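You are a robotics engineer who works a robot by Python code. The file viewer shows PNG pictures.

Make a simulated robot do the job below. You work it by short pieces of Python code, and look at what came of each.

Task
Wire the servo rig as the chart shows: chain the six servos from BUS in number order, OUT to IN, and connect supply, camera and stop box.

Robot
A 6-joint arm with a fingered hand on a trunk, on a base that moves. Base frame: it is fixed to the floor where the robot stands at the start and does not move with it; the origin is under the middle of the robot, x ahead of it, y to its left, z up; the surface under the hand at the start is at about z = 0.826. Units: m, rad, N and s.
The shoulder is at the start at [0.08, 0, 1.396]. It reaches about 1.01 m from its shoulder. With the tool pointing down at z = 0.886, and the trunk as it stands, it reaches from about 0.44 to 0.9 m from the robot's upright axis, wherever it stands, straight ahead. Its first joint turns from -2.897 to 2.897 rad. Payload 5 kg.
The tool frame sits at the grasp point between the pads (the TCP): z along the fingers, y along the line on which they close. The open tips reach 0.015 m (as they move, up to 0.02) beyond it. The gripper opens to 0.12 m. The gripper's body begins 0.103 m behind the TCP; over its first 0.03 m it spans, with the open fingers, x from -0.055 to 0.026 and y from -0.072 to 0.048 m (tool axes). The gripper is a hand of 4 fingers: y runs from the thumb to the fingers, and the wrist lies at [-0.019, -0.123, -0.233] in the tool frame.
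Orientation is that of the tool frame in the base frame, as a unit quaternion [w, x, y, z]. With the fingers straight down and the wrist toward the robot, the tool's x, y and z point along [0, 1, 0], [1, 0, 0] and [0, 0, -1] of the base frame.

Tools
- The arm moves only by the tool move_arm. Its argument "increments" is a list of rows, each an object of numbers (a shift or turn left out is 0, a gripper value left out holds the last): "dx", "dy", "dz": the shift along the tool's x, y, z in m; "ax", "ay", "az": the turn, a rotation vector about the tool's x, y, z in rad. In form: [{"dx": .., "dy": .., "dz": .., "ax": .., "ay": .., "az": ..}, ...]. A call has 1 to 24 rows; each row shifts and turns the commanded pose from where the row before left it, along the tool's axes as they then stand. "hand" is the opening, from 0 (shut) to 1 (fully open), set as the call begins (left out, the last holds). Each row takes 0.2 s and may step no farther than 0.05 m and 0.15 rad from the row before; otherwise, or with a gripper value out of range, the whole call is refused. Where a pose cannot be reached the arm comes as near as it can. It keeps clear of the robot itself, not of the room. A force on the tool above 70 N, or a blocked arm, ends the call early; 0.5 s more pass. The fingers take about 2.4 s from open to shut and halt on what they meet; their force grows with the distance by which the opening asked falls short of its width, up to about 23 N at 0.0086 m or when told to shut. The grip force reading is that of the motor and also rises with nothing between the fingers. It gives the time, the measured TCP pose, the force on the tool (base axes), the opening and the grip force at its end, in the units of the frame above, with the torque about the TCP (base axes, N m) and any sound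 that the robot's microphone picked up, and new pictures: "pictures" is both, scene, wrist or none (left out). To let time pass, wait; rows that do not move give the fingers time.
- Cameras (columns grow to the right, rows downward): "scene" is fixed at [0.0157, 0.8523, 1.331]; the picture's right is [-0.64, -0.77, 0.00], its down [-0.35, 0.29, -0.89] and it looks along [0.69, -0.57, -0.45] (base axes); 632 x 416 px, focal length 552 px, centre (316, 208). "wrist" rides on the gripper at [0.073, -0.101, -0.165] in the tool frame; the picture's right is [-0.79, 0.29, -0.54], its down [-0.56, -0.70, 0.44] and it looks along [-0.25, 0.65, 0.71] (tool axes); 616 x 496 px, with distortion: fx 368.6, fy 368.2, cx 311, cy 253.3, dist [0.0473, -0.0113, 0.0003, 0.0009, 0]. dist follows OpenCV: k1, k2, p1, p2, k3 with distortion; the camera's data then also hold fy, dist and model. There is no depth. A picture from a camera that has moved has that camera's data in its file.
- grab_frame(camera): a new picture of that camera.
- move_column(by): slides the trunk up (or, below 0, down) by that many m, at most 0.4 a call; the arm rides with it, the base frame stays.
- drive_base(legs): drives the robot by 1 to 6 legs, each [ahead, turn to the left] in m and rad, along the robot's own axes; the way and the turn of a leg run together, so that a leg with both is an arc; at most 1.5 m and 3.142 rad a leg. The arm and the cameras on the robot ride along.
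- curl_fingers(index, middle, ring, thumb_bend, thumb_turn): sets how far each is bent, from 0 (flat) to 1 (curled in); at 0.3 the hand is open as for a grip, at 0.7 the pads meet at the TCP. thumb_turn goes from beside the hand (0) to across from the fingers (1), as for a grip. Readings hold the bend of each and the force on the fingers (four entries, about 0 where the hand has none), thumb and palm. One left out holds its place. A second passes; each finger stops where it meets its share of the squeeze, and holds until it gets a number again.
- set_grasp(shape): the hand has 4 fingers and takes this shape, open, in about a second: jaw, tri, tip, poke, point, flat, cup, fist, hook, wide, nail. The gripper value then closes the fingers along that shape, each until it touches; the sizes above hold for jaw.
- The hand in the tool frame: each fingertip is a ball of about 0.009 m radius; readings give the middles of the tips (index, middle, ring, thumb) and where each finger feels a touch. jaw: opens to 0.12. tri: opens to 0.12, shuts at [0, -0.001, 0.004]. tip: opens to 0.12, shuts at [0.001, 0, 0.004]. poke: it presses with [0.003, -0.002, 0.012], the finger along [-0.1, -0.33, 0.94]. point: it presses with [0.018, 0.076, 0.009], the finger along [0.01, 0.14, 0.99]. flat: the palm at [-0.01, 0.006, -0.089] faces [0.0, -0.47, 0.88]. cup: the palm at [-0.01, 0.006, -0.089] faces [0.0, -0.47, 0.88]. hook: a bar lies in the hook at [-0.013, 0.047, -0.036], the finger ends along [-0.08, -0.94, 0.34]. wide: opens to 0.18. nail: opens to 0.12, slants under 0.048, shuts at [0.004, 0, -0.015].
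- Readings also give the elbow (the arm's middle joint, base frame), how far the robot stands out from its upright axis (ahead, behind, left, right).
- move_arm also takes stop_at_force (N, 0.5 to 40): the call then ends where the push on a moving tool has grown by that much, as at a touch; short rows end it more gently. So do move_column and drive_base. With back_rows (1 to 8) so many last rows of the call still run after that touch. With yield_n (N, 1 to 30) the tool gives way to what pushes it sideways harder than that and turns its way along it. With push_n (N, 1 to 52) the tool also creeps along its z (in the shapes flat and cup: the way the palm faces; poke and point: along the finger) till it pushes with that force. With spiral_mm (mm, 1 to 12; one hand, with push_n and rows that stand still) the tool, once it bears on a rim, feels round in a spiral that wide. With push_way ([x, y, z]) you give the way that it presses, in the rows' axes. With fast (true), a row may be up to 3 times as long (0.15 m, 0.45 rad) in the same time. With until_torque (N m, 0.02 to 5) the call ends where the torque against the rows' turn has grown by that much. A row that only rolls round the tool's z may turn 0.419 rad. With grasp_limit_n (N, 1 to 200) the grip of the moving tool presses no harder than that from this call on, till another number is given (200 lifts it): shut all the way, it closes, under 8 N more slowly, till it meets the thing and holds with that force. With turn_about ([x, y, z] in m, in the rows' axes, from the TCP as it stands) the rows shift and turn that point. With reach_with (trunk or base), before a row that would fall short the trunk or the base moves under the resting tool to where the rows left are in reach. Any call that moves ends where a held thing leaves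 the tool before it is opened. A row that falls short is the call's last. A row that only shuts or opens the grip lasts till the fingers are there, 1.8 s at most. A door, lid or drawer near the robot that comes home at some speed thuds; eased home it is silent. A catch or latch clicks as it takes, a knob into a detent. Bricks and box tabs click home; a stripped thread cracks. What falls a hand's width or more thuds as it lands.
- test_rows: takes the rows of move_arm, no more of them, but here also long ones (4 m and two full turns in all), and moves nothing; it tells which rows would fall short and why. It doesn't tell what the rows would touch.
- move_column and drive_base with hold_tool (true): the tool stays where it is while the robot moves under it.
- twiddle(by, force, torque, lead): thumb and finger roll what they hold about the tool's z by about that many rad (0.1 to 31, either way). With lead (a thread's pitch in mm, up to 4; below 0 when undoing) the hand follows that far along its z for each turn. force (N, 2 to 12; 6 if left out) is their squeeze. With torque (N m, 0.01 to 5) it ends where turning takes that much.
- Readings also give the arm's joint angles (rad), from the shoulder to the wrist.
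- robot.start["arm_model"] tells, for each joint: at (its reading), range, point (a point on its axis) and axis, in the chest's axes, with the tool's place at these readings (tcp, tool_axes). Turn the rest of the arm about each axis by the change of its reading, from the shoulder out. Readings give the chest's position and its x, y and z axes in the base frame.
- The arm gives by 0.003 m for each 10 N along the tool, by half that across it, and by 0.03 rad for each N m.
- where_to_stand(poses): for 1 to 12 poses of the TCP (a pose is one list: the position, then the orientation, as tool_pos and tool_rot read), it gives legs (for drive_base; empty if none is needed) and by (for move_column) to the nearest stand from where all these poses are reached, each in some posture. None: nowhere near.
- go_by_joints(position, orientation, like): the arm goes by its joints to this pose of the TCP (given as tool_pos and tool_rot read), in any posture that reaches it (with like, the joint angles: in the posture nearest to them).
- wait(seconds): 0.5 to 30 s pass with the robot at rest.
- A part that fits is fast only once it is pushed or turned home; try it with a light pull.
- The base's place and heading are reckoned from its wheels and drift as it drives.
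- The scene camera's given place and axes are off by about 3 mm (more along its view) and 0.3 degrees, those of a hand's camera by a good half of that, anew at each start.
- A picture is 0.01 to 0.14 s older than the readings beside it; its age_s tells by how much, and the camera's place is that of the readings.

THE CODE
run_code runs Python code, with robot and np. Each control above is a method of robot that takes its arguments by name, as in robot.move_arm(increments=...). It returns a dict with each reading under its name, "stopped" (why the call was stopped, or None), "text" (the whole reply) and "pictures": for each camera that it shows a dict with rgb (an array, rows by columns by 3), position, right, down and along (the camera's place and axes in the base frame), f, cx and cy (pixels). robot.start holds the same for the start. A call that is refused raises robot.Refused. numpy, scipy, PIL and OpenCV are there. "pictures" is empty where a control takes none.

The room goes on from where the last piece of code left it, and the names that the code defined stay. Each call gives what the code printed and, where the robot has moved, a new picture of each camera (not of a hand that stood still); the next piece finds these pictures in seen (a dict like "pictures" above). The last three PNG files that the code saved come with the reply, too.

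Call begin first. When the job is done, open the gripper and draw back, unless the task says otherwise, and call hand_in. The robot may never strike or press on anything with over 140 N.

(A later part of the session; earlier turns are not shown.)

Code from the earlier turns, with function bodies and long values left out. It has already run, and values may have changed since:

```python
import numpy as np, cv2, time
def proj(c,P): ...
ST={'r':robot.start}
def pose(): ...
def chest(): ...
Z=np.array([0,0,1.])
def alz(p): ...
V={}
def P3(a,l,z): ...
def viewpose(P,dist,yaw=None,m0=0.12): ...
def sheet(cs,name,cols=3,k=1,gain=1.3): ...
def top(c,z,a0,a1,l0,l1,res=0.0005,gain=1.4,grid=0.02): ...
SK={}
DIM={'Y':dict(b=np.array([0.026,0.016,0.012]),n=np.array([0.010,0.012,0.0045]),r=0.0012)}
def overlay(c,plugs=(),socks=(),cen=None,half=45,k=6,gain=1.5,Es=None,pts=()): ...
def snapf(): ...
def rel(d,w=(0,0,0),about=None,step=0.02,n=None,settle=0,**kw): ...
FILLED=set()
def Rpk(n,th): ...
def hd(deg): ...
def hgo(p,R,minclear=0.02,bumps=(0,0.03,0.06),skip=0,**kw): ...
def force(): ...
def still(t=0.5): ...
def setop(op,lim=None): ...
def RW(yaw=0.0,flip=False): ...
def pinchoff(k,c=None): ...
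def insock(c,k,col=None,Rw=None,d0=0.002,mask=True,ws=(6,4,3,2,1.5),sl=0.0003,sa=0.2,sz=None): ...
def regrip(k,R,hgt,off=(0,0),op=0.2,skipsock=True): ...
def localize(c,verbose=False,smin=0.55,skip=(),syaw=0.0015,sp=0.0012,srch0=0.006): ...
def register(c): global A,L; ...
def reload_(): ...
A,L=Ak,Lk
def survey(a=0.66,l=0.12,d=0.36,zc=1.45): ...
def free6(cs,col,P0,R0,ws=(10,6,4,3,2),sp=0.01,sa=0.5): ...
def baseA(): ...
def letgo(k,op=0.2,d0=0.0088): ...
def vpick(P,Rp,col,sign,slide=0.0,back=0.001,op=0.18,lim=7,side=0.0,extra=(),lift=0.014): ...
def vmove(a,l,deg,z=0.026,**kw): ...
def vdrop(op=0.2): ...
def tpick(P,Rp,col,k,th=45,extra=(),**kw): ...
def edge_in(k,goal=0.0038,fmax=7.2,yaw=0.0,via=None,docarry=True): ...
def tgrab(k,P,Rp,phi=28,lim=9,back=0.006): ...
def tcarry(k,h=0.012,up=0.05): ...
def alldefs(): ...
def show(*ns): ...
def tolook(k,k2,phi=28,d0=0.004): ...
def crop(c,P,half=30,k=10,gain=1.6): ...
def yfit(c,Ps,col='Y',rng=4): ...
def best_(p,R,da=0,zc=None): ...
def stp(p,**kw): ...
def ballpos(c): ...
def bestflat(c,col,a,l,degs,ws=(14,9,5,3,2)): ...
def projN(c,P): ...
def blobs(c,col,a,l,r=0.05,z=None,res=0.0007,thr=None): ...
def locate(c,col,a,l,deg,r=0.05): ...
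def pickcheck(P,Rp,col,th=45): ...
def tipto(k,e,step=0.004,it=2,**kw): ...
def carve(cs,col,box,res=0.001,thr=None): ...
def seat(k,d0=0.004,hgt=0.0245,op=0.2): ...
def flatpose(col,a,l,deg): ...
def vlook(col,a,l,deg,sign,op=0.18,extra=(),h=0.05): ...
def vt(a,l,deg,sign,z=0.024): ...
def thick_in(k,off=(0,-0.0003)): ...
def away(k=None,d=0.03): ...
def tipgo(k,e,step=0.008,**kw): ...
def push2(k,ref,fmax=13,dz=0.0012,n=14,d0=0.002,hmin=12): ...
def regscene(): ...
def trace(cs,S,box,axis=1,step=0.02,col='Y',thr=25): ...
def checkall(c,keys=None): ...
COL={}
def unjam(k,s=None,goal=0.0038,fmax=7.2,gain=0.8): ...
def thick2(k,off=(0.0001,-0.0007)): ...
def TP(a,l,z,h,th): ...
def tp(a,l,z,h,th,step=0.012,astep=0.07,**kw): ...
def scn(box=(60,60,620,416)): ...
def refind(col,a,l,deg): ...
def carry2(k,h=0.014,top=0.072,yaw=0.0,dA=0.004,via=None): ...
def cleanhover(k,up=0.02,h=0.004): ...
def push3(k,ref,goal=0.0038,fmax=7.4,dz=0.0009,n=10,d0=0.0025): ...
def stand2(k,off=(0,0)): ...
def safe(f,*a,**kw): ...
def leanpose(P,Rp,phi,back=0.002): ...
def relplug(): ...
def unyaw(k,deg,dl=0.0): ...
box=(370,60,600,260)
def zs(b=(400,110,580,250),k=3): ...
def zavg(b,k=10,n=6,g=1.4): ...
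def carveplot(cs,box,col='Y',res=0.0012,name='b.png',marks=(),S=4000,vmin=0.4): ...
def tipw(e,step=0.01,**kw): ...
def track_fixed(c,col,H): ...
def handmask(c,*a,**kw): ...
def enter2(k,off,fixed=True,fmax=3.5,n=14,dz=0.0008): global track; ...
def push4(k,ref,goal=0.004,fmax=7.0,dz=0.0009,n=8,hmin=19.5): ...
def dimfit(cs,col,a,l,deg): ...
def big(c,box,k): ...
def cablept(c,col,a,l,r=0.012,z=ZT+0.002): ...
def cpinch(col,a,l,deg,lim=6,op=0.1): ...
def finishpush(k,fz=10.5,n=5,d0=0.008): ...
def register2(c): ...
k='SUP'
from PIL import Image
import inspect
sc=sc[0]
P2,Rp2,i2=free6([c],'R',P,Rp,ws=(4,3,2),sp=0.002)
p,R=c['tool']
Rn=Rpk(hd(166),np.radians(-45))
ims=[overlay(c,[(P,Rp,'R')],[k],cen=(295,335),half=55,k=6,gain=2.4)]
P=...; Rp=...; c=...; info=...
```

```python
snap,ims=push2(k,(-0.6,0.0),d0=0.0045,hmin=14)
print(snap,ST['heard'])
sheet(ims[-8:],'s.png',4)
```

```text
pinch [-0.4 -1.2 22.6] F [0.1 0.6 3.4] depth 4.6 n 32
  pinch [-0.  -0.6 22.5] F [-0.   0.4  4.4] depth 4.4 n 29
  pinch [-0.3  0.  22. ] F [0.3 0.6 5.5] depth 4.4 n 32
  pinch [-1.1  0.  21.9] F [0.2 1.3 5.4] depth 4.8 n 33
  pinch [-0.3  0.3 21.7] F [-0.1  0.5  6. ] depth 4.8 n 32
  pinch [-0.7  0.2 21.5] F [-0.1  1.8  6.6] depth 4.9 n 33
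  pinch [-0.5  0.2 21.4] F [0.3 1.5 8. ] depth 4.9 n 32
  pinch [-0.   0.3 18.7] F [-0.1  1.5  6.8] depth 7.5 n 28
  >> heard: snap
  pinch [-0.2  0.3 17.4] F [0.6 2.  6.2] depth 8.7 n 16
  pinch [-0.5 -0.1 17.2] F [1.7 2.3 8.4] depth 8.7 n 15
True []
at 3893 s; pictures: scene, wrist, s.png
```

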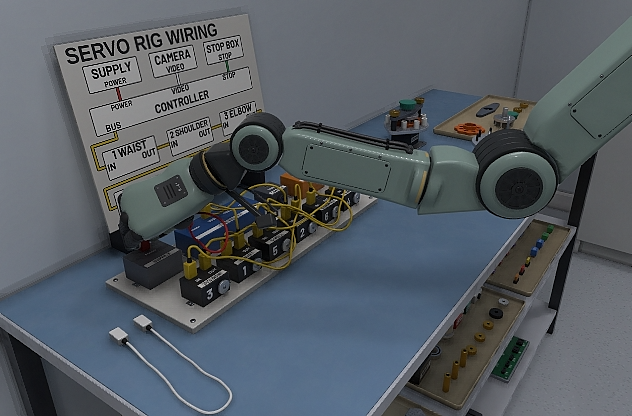

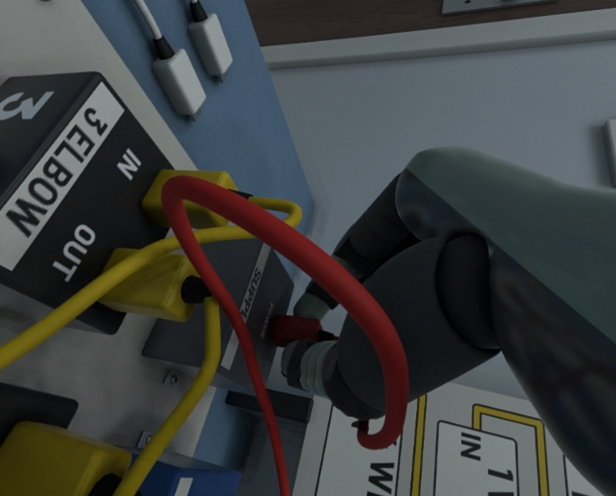

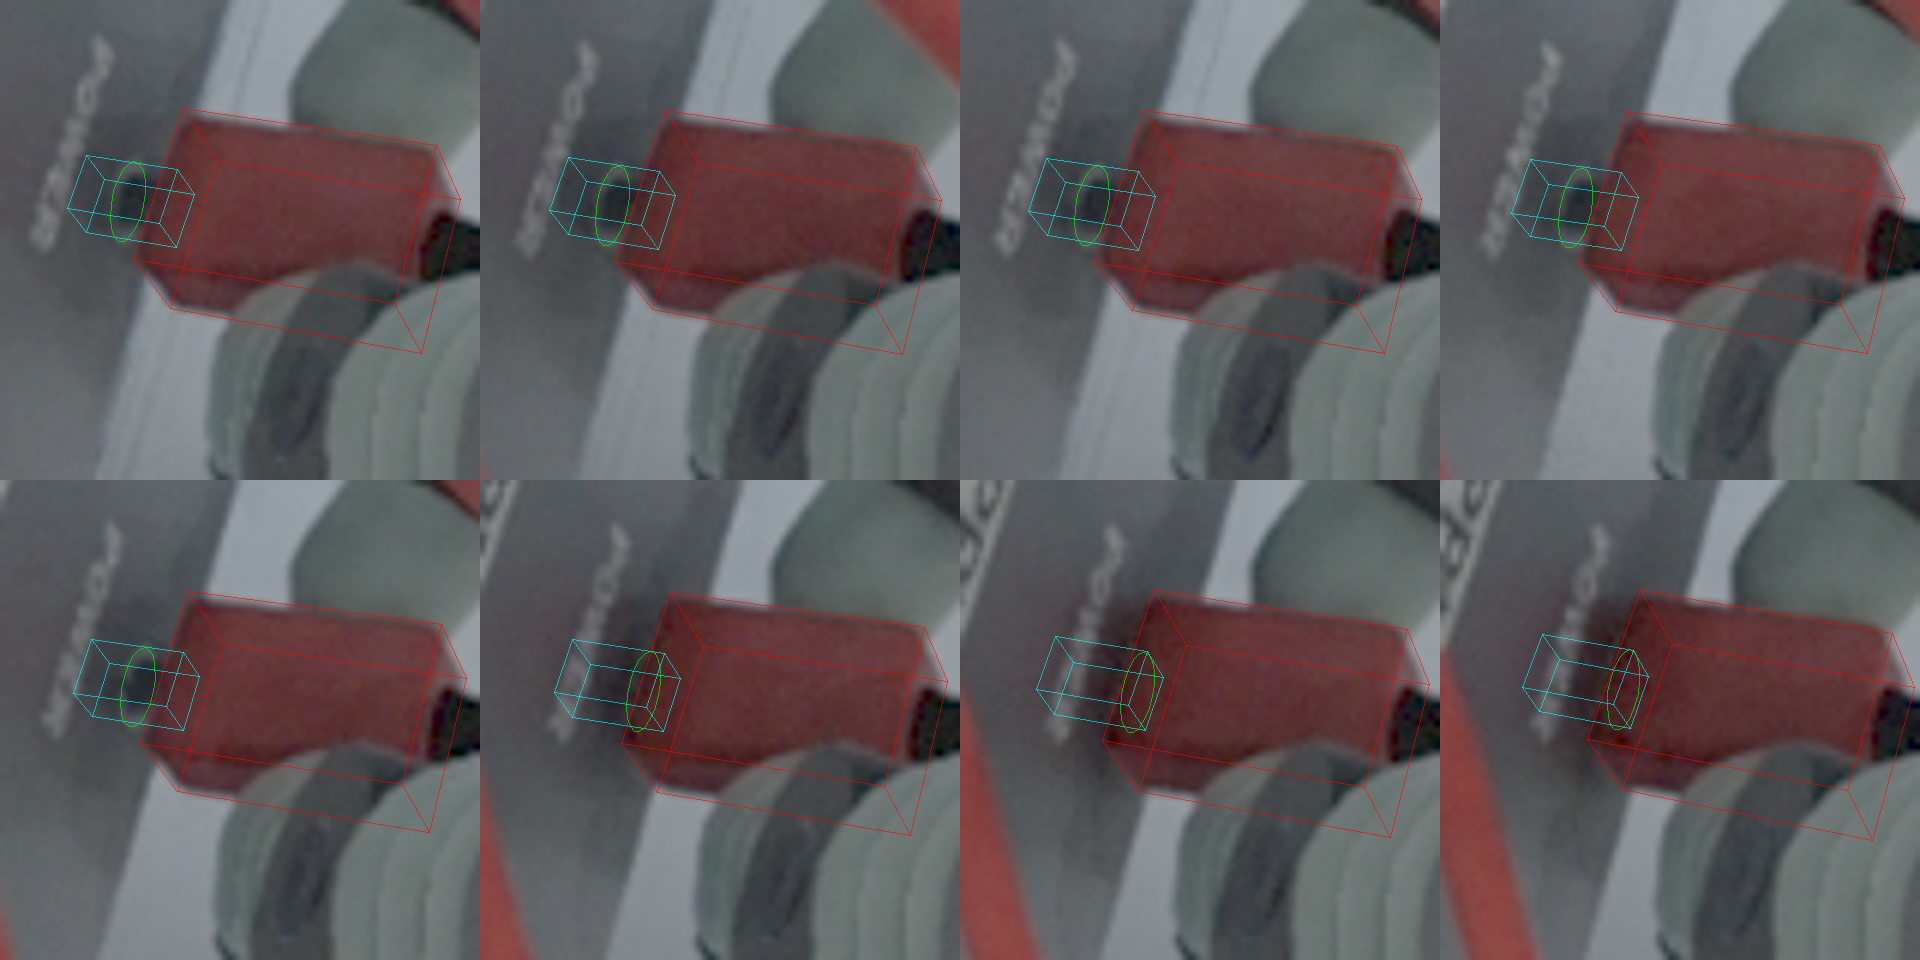

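```python
finishpush(k)
im,info=letgo(k,op=0.2)
FILLED.add(k); COL[k]='R'
R=pose()[1]
ims=[im]
for i in range(2):
    r=rel(-R[:,2]*0.015+0.004*Z,step=0.005,stop_at_force=2,settle=1); print(r['stopped'],alz(still()).round(1))
    c=snapf(); ims.append(Image.fromarray(c['rgb'].astype(np.uint8)))
sheet(ims,'s.png',3)
zs((80,130,330,310),4)
```

```text
pinch [-0.4  0.3 17.2] F [2.  0.3 9.8] depth 9.1 []
  pinch [-0.2  0.1 16.8] F [ 0.1 -0.2 10. ] depth 9.0 []
  pinch [ 0.6  0.2 16.6] F [-0.5 -1.3 11.4] depth 9.0 []
released: depth 9.2 off [0.  0.1] top leans (A,L) 0.9 0.3 yaw -2.0 sd [1.2 3.1 2.9] n=33 med 0.12 F [ 0.2  0.5 -0.4]
None [-0.4  0.1 -0.5]
None [0.2 0.1 0.2]
at 3911 s; pictures: scene, wrist, s.png
```

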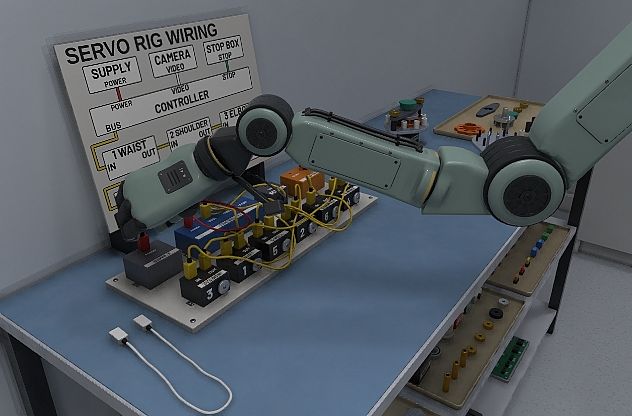

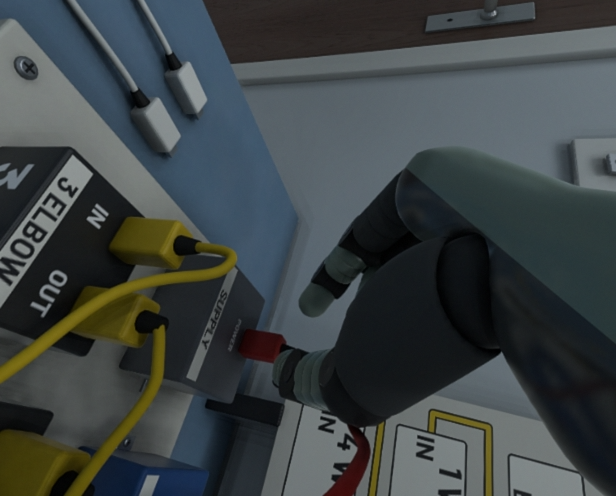

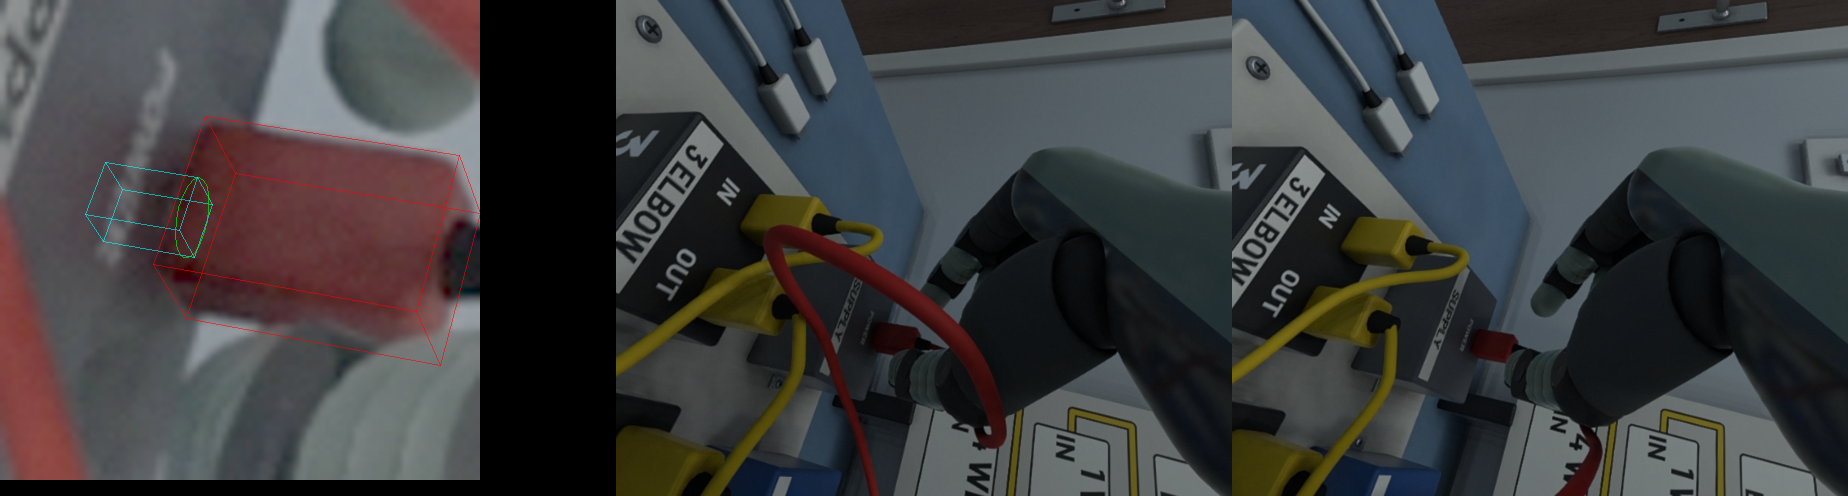

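```python
ims=[zs((90,130,290,300),3)]
R=pose()[1]
for i in range(3):
    r=rel(-R[:,2]*0.018+0.006*Z+0.005*L,step=0.005,stop_at_force=1.5,settle=1); print(r['stopped'],alz(still()).round(1))
    ims.append(zs((90,130,290,300),3))
    if r['stopped']: break
print([type(i) for i in ims])
sheet(ims,'s.png',2)
```

```text
None [-0.3  0.2 -0.3]
None [-0.3  0.3 -0.1]
None [-0.   0.2 -0.1]
[<class 'PIL.Image.Image'>, <class 'PIL.Image.Image'>, <class 'PIL.Image.Image'>, <class 'PIL.Image.Image'>]
at 3917 s; pictures: scene, wrist, s.png
```

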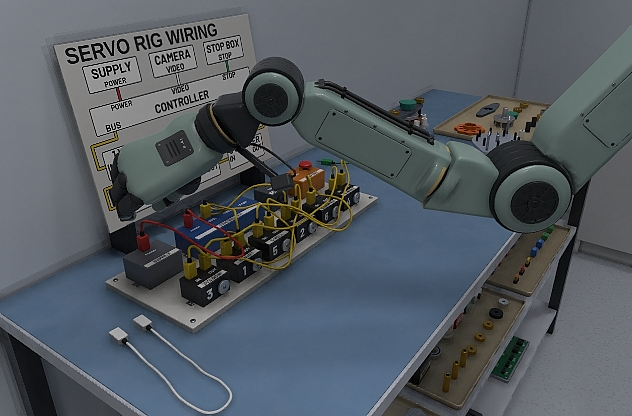

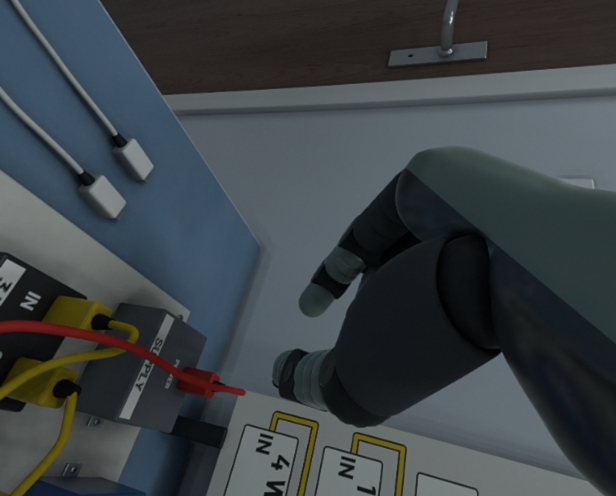

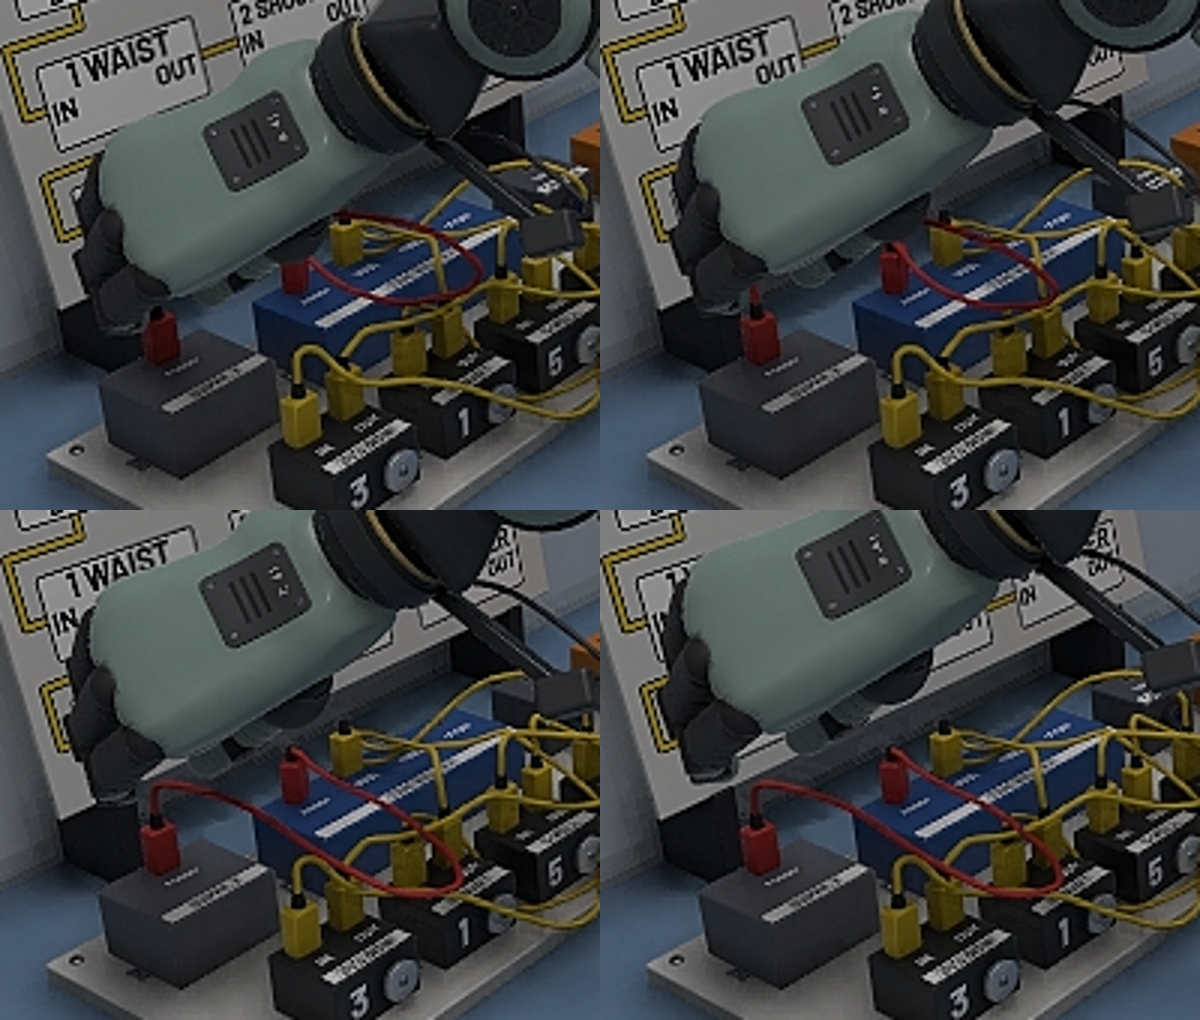

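```python
ST['tether']=False; ST['centred']=False
for n in ['survey','viewpose','hgo','stance','pick','pickcheck','grasppose','tpick']:
    try: show(n)
    except Exception as e: print(n,'?',e)
```

```text
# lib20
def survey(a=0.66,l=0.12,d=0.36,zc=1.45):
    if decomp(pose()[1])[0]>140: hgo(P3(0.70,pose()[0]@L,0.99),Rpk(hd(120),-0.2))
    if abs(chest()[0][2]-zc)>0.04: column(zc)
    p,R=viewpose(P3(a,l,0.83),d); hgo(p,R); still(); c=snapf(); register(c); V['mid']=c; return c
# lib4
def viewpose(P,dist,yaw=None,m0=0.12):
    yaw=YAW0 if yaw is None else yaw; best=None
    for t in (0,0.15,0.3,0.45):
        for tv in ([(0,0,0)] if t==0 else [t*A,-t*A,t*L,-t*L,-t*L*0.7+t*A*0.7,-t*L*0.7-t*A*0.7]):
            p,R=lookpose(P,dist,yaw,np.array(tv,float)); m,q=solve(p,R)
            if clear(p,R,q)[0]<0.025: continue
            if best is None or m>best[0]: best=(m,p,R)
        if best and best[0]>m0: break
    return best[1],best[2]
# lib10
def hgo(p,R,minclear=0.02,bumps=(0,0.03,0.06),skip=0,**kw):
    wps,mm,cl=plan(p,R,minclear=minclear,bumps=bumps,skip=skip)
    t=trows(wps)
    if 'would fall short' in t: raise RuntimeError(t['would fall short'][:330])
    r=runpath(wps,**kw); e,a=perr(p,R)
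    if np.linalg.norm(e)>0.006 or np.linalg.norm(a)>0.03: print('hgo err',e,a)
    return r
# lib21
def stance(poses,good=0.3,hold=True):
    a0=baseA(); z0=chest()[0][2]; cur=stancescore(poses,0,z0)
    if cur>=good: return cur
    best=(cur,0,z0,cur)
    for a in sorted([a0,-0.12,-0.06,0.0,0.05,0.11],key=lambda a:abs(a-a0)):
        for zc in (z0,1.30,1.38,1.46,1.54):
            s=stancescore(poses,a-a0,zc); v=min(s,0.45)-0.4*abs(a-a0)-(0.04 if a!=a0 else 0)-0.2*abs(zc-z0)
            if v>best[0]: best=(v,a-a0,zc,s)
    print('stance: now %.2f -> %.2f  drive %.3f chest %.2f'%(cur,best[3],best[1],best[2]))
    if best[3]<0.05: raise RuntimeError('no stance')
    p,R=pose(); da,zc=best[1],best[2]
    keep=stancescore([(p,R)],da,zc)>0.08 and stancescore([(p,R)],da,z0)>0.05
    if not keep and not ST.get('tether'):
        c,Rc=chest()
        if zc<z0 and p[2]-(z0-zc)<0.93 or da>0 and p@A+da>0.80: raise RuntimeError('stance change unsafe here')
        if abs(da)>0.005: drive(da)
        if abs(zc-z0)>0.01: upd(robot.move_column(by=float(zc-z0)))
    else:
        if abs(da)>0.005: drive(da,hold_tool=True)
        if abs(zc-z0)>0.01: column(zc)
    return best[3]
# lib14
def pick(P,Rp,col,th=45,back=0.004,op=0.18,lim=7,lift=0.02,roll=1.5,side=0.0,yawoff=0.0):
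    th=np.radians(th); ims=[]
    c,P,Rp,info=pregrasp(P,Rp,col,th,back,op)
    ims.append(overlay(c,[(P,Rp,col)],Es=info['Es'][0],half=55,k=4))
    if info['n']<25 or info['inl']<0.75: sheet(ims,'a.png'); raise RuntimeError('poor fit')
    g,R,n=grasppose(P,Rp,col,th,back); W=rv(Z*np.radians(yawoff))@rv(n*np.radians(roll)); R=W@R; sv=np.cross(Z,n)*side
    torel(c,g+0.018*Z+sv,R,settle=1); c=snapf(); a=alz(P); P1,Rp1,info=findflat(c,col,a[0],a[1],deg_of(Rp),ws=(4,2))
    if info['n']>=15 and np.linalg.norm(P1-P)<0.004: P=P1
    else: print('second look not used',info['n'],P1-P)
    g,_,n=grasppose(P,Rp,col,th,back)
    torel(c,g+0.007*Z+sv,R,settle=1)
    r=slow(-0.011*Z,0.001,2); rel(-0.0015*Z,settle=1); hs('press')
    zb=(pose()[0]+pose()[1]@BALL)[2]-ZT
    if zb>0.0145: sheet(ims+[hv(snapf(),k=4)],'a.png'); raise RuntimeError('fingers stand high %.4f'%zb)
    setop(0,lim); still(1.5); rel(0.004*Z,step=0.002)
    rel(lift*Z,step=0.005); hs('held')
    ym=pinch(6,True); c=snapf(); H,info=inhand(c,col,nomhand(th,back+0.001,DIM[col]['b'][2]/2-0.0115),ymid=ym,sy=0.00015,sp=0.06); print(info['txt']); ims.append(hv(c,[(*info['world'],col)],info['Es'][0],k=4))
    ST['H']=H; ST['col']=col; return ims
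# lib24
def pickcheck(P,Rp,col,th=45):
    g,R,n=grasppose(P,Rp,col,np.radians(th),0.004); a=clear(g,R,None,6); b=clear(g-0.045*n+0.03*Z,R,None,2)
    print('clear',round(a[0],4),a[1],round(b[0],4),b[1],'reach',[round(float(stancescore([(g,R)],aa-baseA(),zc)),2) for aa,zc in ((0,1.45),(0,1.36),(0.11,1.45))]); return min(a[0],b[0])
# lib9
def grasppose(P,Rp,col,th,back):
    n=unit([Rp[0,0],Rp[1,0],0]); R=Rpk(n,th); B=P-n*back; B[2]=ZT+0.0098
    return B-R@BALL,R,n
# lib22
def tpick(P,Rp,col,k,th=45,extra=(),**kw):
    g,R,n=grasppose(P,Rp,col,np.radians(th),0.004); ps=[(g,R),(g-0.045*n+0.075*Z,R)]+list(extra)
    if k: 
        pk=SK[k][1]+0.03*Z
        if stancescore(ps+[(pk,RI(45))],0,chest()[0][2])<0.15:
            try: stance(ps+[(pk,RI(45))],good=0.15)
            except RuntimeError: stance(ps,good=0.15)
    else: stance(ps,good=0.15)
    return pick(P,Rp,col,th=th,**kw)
at 3917 s; pictures: none, as the robot has not moved
```

```python
rel(0.04*Z-0.03*A,step=0.015,stop_at_force=3)
c=survey(a=0.84,l=0.15,d=0.26,zc=1.45)
print(alz(c['position']),baseA(),chest()[0])
top(c,0.872,0.72,0.97,-0.08,0.40,res=0.0004).save('t.png')
```

```text
chest z 1.4465 [-0.744, 0.456, 0.0, 1.602, -0.293, -1.452, 0.099]
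Traceback (most recent call last):
  File "code342", line 2, in <module>
    c=survey(a=0.84,l=0.15,d=0.26,zc=1.45)
TypeError: 'NoneType' object is not subscriptable
at 3923 s; pictures: scene, wrist
```

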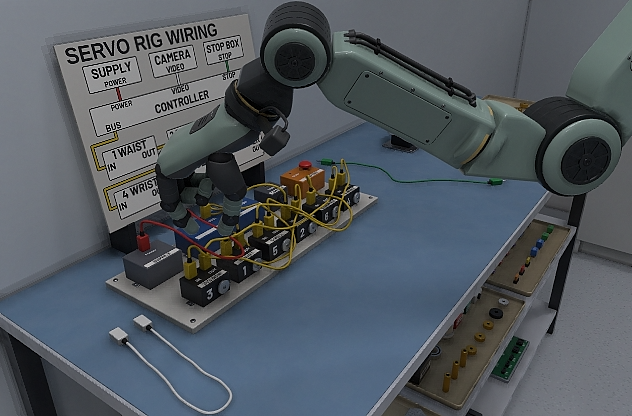

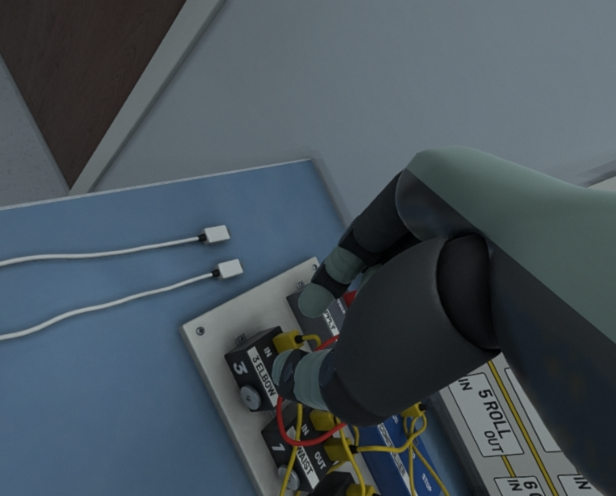

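```python
for a_,d_ in ((0.80,0.32),(0.77,0.32),(0.75,0.34),(0.72,0.36)):
    try:
        p,R=viewpose(P3(a_,0.14,0.83),d_); print(a_,d_,alz(p)); break
    except TypeError: print('no',a_,d_)
hgo(p,R); still(); c=snapf(); register2(c); V['mid']=c
print(alz(c['position']),baseA(),chest()[0])
top(c,0.872,0.70,0.97,-0.10,0.40,res=0.0004).save('t.png')
```

```text
0.8 0.32 [0.7571 0.1443 0.9481]
loc [-0.8  1.1 -0.2] rot [ 0.7  0.4 -3.7] sd [0.12 0.11 0.14] n 19 med err 0.08 max 0.82
[0.7977 0.1391 1.1511] 0.10923135754461195 [0.1052 0.0306 1.4465]
at 3928 s; pictures: scene, wrist, t.png
```

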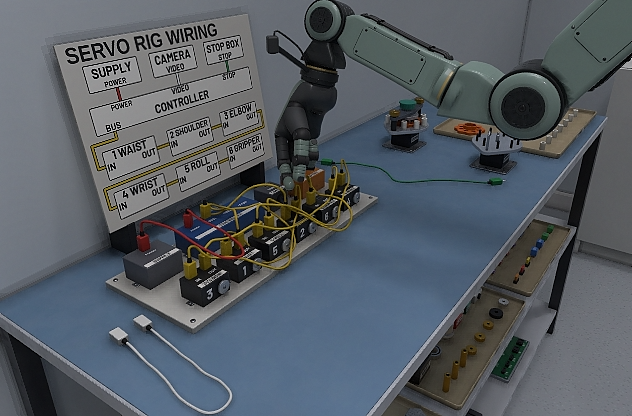

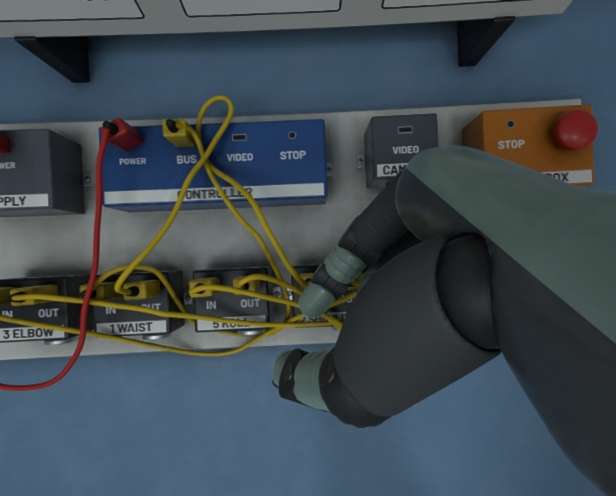

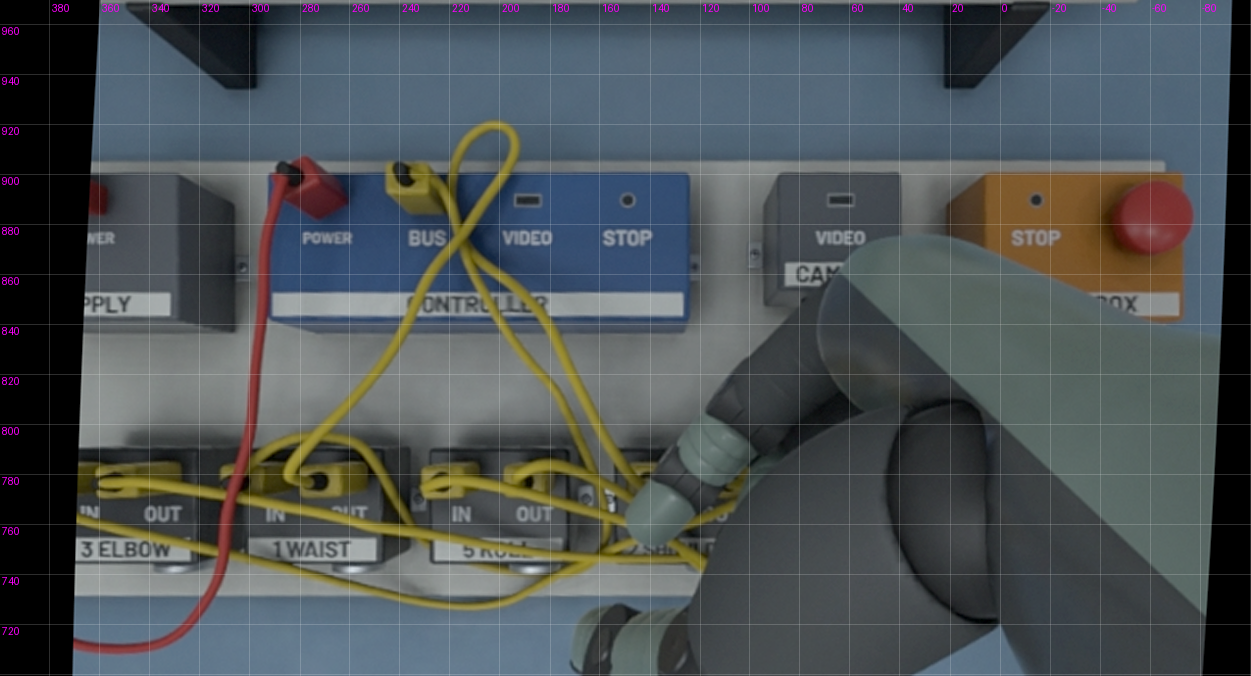

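```python
rel(0.04*Z,step=0.015)
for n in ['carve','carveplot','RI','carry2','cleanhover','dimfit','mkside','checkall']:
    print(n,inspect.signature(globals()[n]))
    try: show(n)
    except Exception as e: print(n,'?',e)
print({k_:(alz(v[1])*1000).round(0).tolist() for k_,v in SK.items()})
print(DIM)
```

```text
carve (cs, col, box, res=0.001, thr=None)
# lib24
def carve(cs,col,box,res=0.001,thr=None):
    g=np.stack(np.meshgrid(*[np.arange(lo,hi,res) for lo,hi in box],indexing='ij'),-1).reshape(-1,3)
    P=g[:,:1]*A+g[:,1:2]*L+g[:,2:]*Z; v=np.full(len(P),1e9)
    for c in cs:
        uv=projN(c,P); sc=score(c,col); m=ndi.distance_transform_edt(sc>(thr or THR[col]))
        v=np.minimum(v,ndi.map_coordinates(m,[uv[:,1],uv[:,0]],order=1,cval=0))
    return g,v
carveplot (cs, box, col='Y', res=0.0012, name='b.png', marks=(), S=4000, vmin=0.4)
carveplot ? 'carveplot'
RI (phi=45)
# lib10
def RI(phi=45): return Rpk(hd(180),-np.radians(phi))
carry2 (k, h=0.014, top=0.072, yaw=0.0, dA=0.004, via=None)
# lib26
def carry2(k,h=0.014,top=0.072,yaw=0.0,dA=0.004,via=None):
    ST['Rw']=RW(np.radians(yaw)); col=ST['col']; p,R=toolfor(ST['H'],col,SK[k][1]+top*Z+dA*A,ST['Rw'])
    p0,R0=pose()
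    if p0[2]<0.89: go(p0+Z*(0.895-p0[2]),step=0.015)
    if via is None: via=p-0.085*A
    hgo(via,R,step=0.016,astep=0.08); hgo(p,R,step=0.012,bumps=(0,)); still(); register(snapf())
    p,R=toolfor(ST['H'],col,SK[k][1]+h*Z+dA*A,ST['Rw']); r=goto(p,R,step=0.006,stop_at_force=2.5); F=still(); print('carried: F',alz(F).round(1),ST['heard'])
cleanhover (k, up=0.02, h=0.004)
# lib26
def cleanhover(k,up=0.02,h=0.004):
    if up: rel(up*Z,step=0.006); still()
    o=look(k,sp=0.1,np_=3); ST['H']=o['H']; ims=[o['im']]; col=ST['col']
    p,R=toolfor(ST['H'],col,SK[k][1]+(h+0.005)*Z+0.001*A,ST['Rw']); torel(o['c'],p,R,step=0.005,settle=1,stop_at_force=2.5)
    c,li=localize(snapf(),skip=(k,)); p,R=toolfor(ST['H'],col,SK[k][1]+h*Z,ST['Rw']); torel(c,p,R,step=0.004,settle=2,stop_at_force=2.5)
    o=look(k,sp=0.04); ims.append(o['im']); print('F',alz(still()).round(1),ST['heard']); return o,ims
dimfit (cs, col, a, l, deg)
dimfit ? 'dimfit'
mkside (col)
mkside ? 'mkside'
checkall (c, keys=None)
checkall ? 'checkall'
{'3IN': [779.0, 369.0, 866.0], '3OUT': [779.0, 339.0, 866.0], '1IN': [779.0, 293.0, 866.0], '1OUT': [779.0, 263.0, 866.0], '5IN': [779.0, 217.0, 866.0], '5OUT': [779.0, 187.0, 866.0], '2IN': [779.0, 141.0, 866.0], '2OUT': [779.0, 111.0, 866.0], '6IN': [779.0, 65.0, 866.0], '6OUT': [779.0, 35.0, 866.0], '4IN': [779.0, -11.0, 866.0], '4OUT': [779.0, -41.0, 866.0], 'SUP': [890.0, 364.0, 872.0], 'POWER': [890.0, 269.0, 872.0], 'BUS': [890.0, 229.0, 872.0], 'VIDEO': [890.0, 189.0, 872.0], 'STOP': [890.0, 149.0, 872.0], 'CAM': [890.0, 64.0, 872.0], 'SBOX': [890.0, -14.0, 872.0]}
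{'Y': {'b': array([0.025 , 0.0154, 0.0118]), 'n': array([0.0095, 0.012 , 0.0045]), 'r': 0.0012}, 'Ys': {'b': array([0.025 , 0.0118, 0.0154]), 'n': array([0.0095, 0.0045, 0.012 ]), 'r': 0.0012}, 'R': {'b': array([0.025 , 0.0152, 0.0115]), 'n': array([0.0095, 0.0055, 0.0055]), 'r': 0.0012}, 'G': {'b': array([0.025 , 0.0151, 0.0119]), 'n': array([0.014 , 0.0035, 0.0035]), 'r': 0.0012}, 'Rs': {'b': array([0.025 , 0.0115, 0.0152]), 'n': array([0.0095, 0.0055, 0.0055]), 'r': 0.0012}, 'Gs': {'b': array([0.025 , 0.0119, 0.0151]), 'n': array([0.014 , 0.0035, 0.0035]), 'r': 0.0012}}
at 3929 s; pictures: scene, wrist
```

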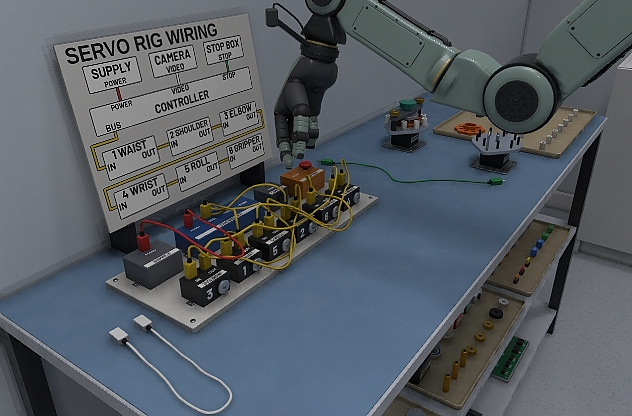

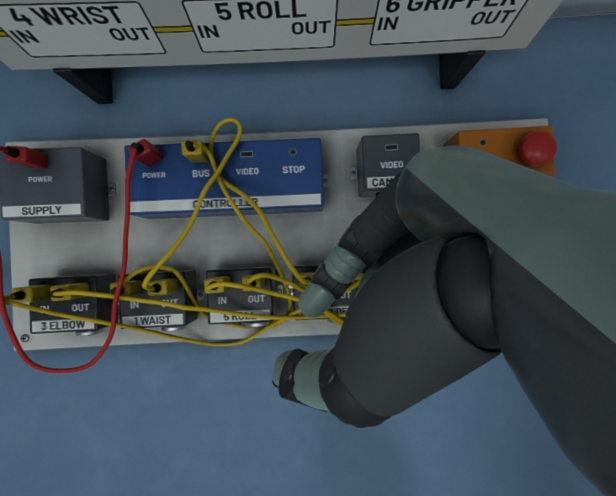

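```python
cs=[V['mid']]
R=pose()[1]
for a_,l_ in ((0.75,0.02),(0.66,0.04),(0.66,0.16),(0.75,-0.06)):
    hgo(P3(a_,l_,1.0),R); still(); c=snapf(); register(c); cs.append(c)
V['cm']=cs
box=[(0.68,0.94),(-0.05,0.28),(0.83,0.97)]
carveplot(cs,box,name='b.png',res=0.0015,S=3500)
sheet([Image.fromarray(c['rgb'].astype(np.uint8)) for c in cs[1:]],'s.png',2)
```

```text
Traceback (most recent call last):
  File "code345", line 4, in <module>
    hgo(P3(a_,l_,1.0),R); still(); c=snapf(); register(c); cs.append(c)
    ~~~^^^^^^^^^^^^^^^^^
RuntimeError: no path (0.025338865237140462, (0.0980982256550005, (3, 0)), 0, 1, array([ 0.148 ,  0.5528,  0.    ,  1.4944,  0.2917, -1.9818,  0.6264]))
at 3929 s; pictures: none, as the robot has not moved
```

```python
cs=[V['mid']]
for a_,l_,d_ in ((0.80,0.03,0.36),(0.72,0.04,0.36),(0.70,0.16,0.36),(0.78,-0.06,0.36)):
    try:
        p,R=viewpose(P3(a_,l_,0.83),d_); hgo(p,R); still(); c=snapf(); register(c); cs.append(c); print(alz(c['position']).round(3),alz(p).round(3))
    except Exception as e: print('skip',a_,l_,str(e)[:80])
V['cm']=cs
box=[(0.68,0.94),(-0.05,0.28),(0.83,0.97)]
carveplot(cs,box,name='b.png',res=0.0015,S=3500)
sheet([Image.fromarray(c['rgb'].astype(np.uint8)) for c in cs[1:]],'s.png',2)
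```

```text
loc [ 0.1 -0.1 -0.8] rot [0.4 0.2 1.5] sd [0.19 0.14 0.25] n 20 med err 0.08 max 0.59
[0.746 0.029 1.186] [0.734 0.036 0.98 ]
loc [-0.3  0.3  0.1] rot [ 0.7  1.  -0.8] sd [0.19 0.18 0.26] n 26 med err 0.11 max 0.24
[0.615 0.043 1.173] [0.632 0.044 0.968]
loc [-0.   0.1 -0.1] rot [ 0.6 -0.1 -1.3] sd [0.15 0.19 0.27] n 26 med err 0.09 max 0.39
[0.592 0.158 1.173] [0.613 0.164 0.968]
loc [ 1.2 -0.2 -0.5] rot [0.2 0.3 2.1] sd [0.2  0.14 0.34] n 18 med err 0.09 max 0.37
[ 0.675 -0.059  1.175] [ 0.692 -0.054  0.968]
at 3938 s; pictures: scene, wrist, b.png, s.png
```

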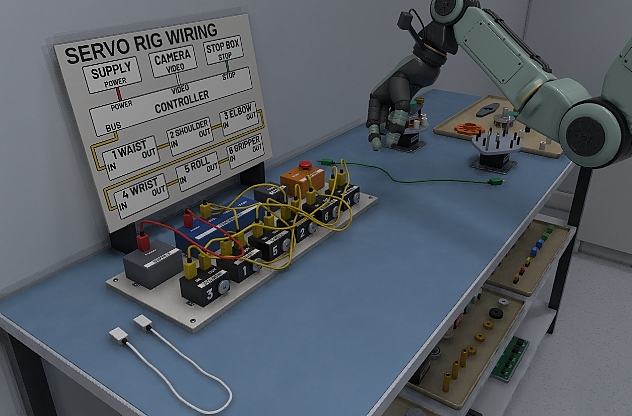

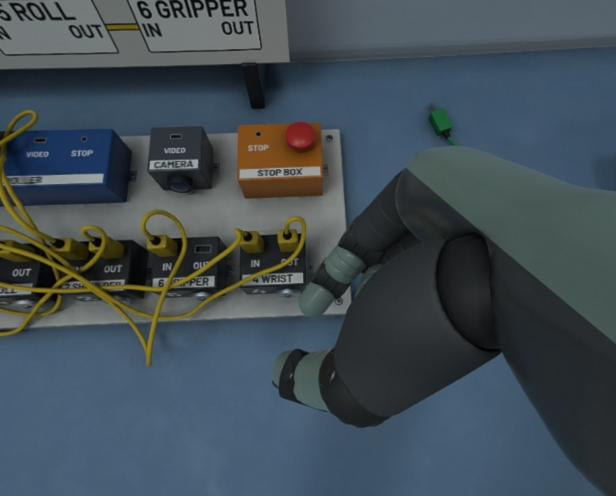

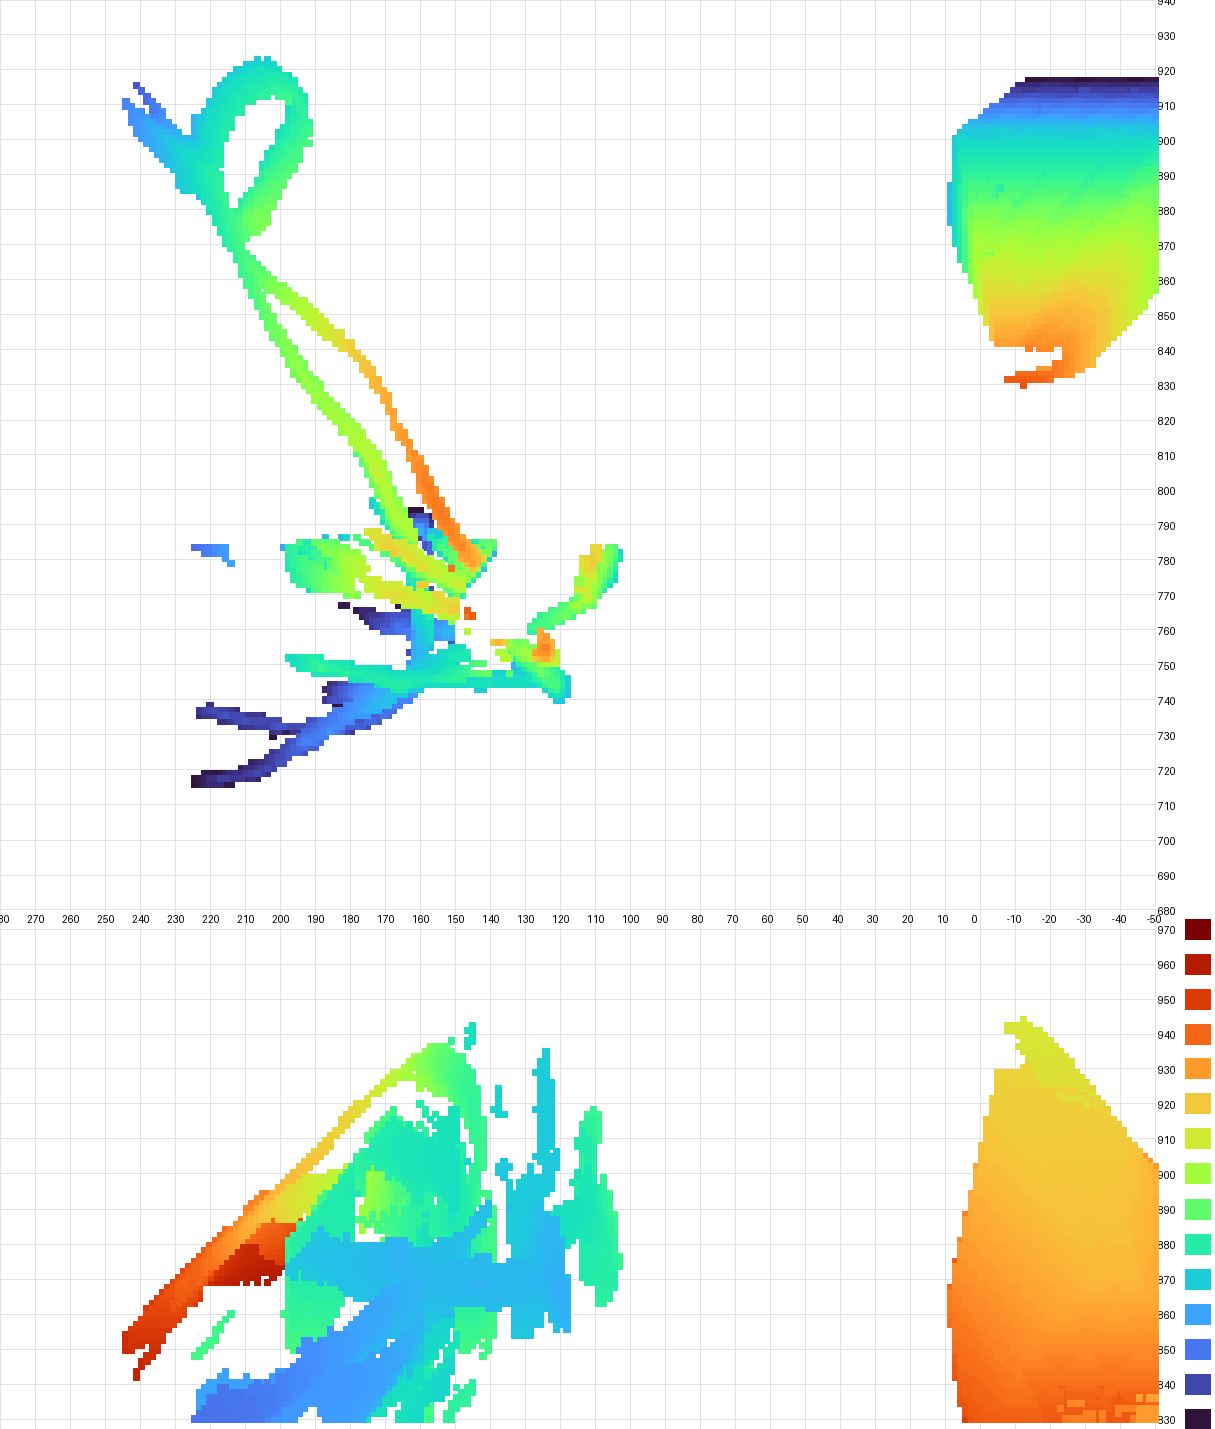

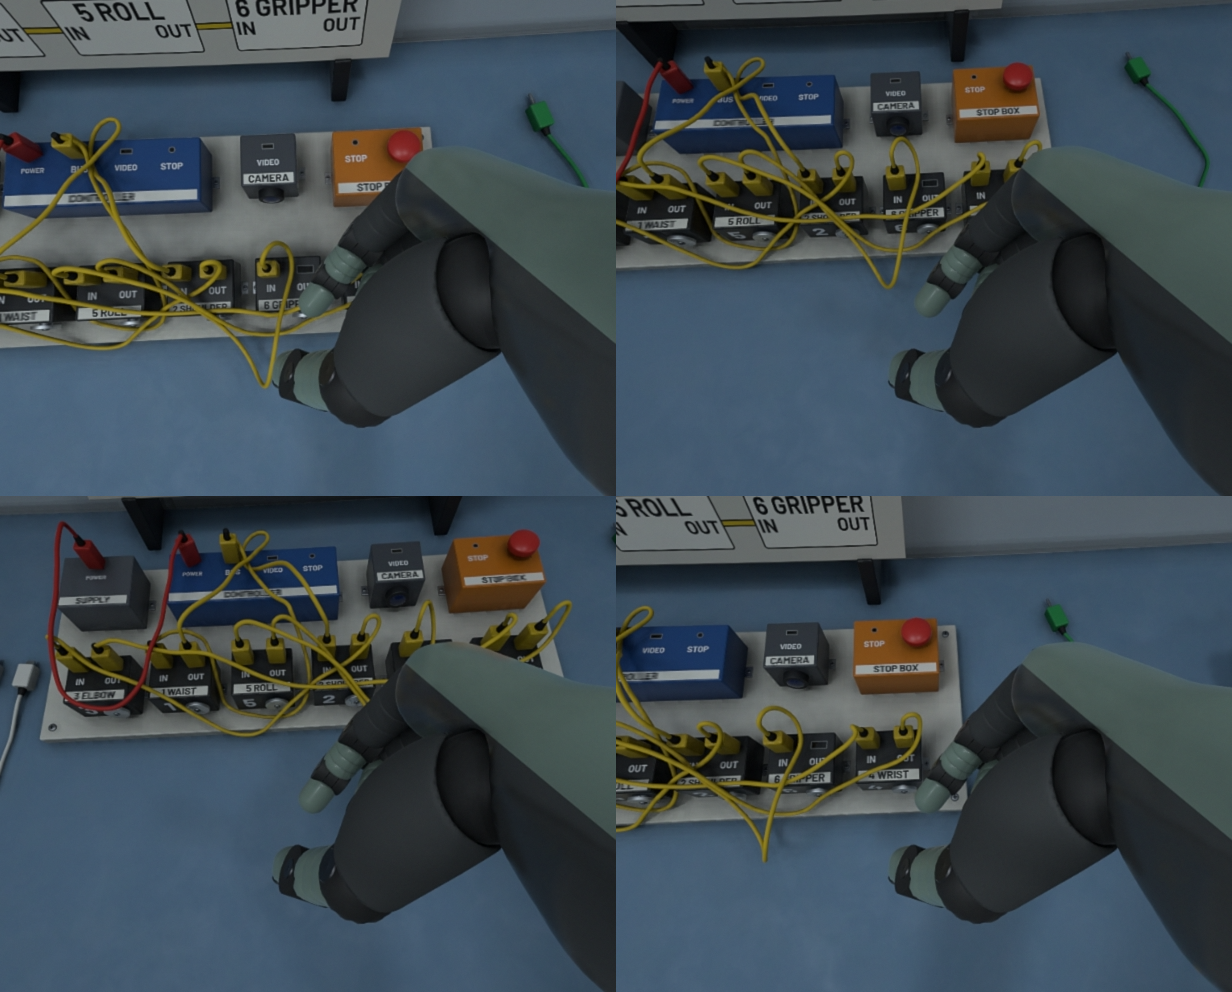

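```python
p,R=viewpose(P3(0.78,0.24,0.85),0.31); hgo(p+0.02*Z,R); still(); c=snapf(); register(c); cs.append(c); print(alz(c['position']).round(3),alz(p).round(3))
Pc=P3(0.875,0.21,0.89)
sheet([crop(cc,Pc,half=55,k=6,gain=1.6) for cc in (cs[0],cs[1],cs[2],cs[3],cs[5])]+[zavg((185,180,295,290),6)],'s.png',3)
```

```text
loc [-0.2  0.5  0.5] rot [0.3 0.  1.2] sd [0.14 0.15 0.17] n 20 med err 0.08 max 0.21
[0.78  0.241 1.177] [0.737 0.245 0.958]
at 3941 s; pictures: scene, wrist, s.png
```

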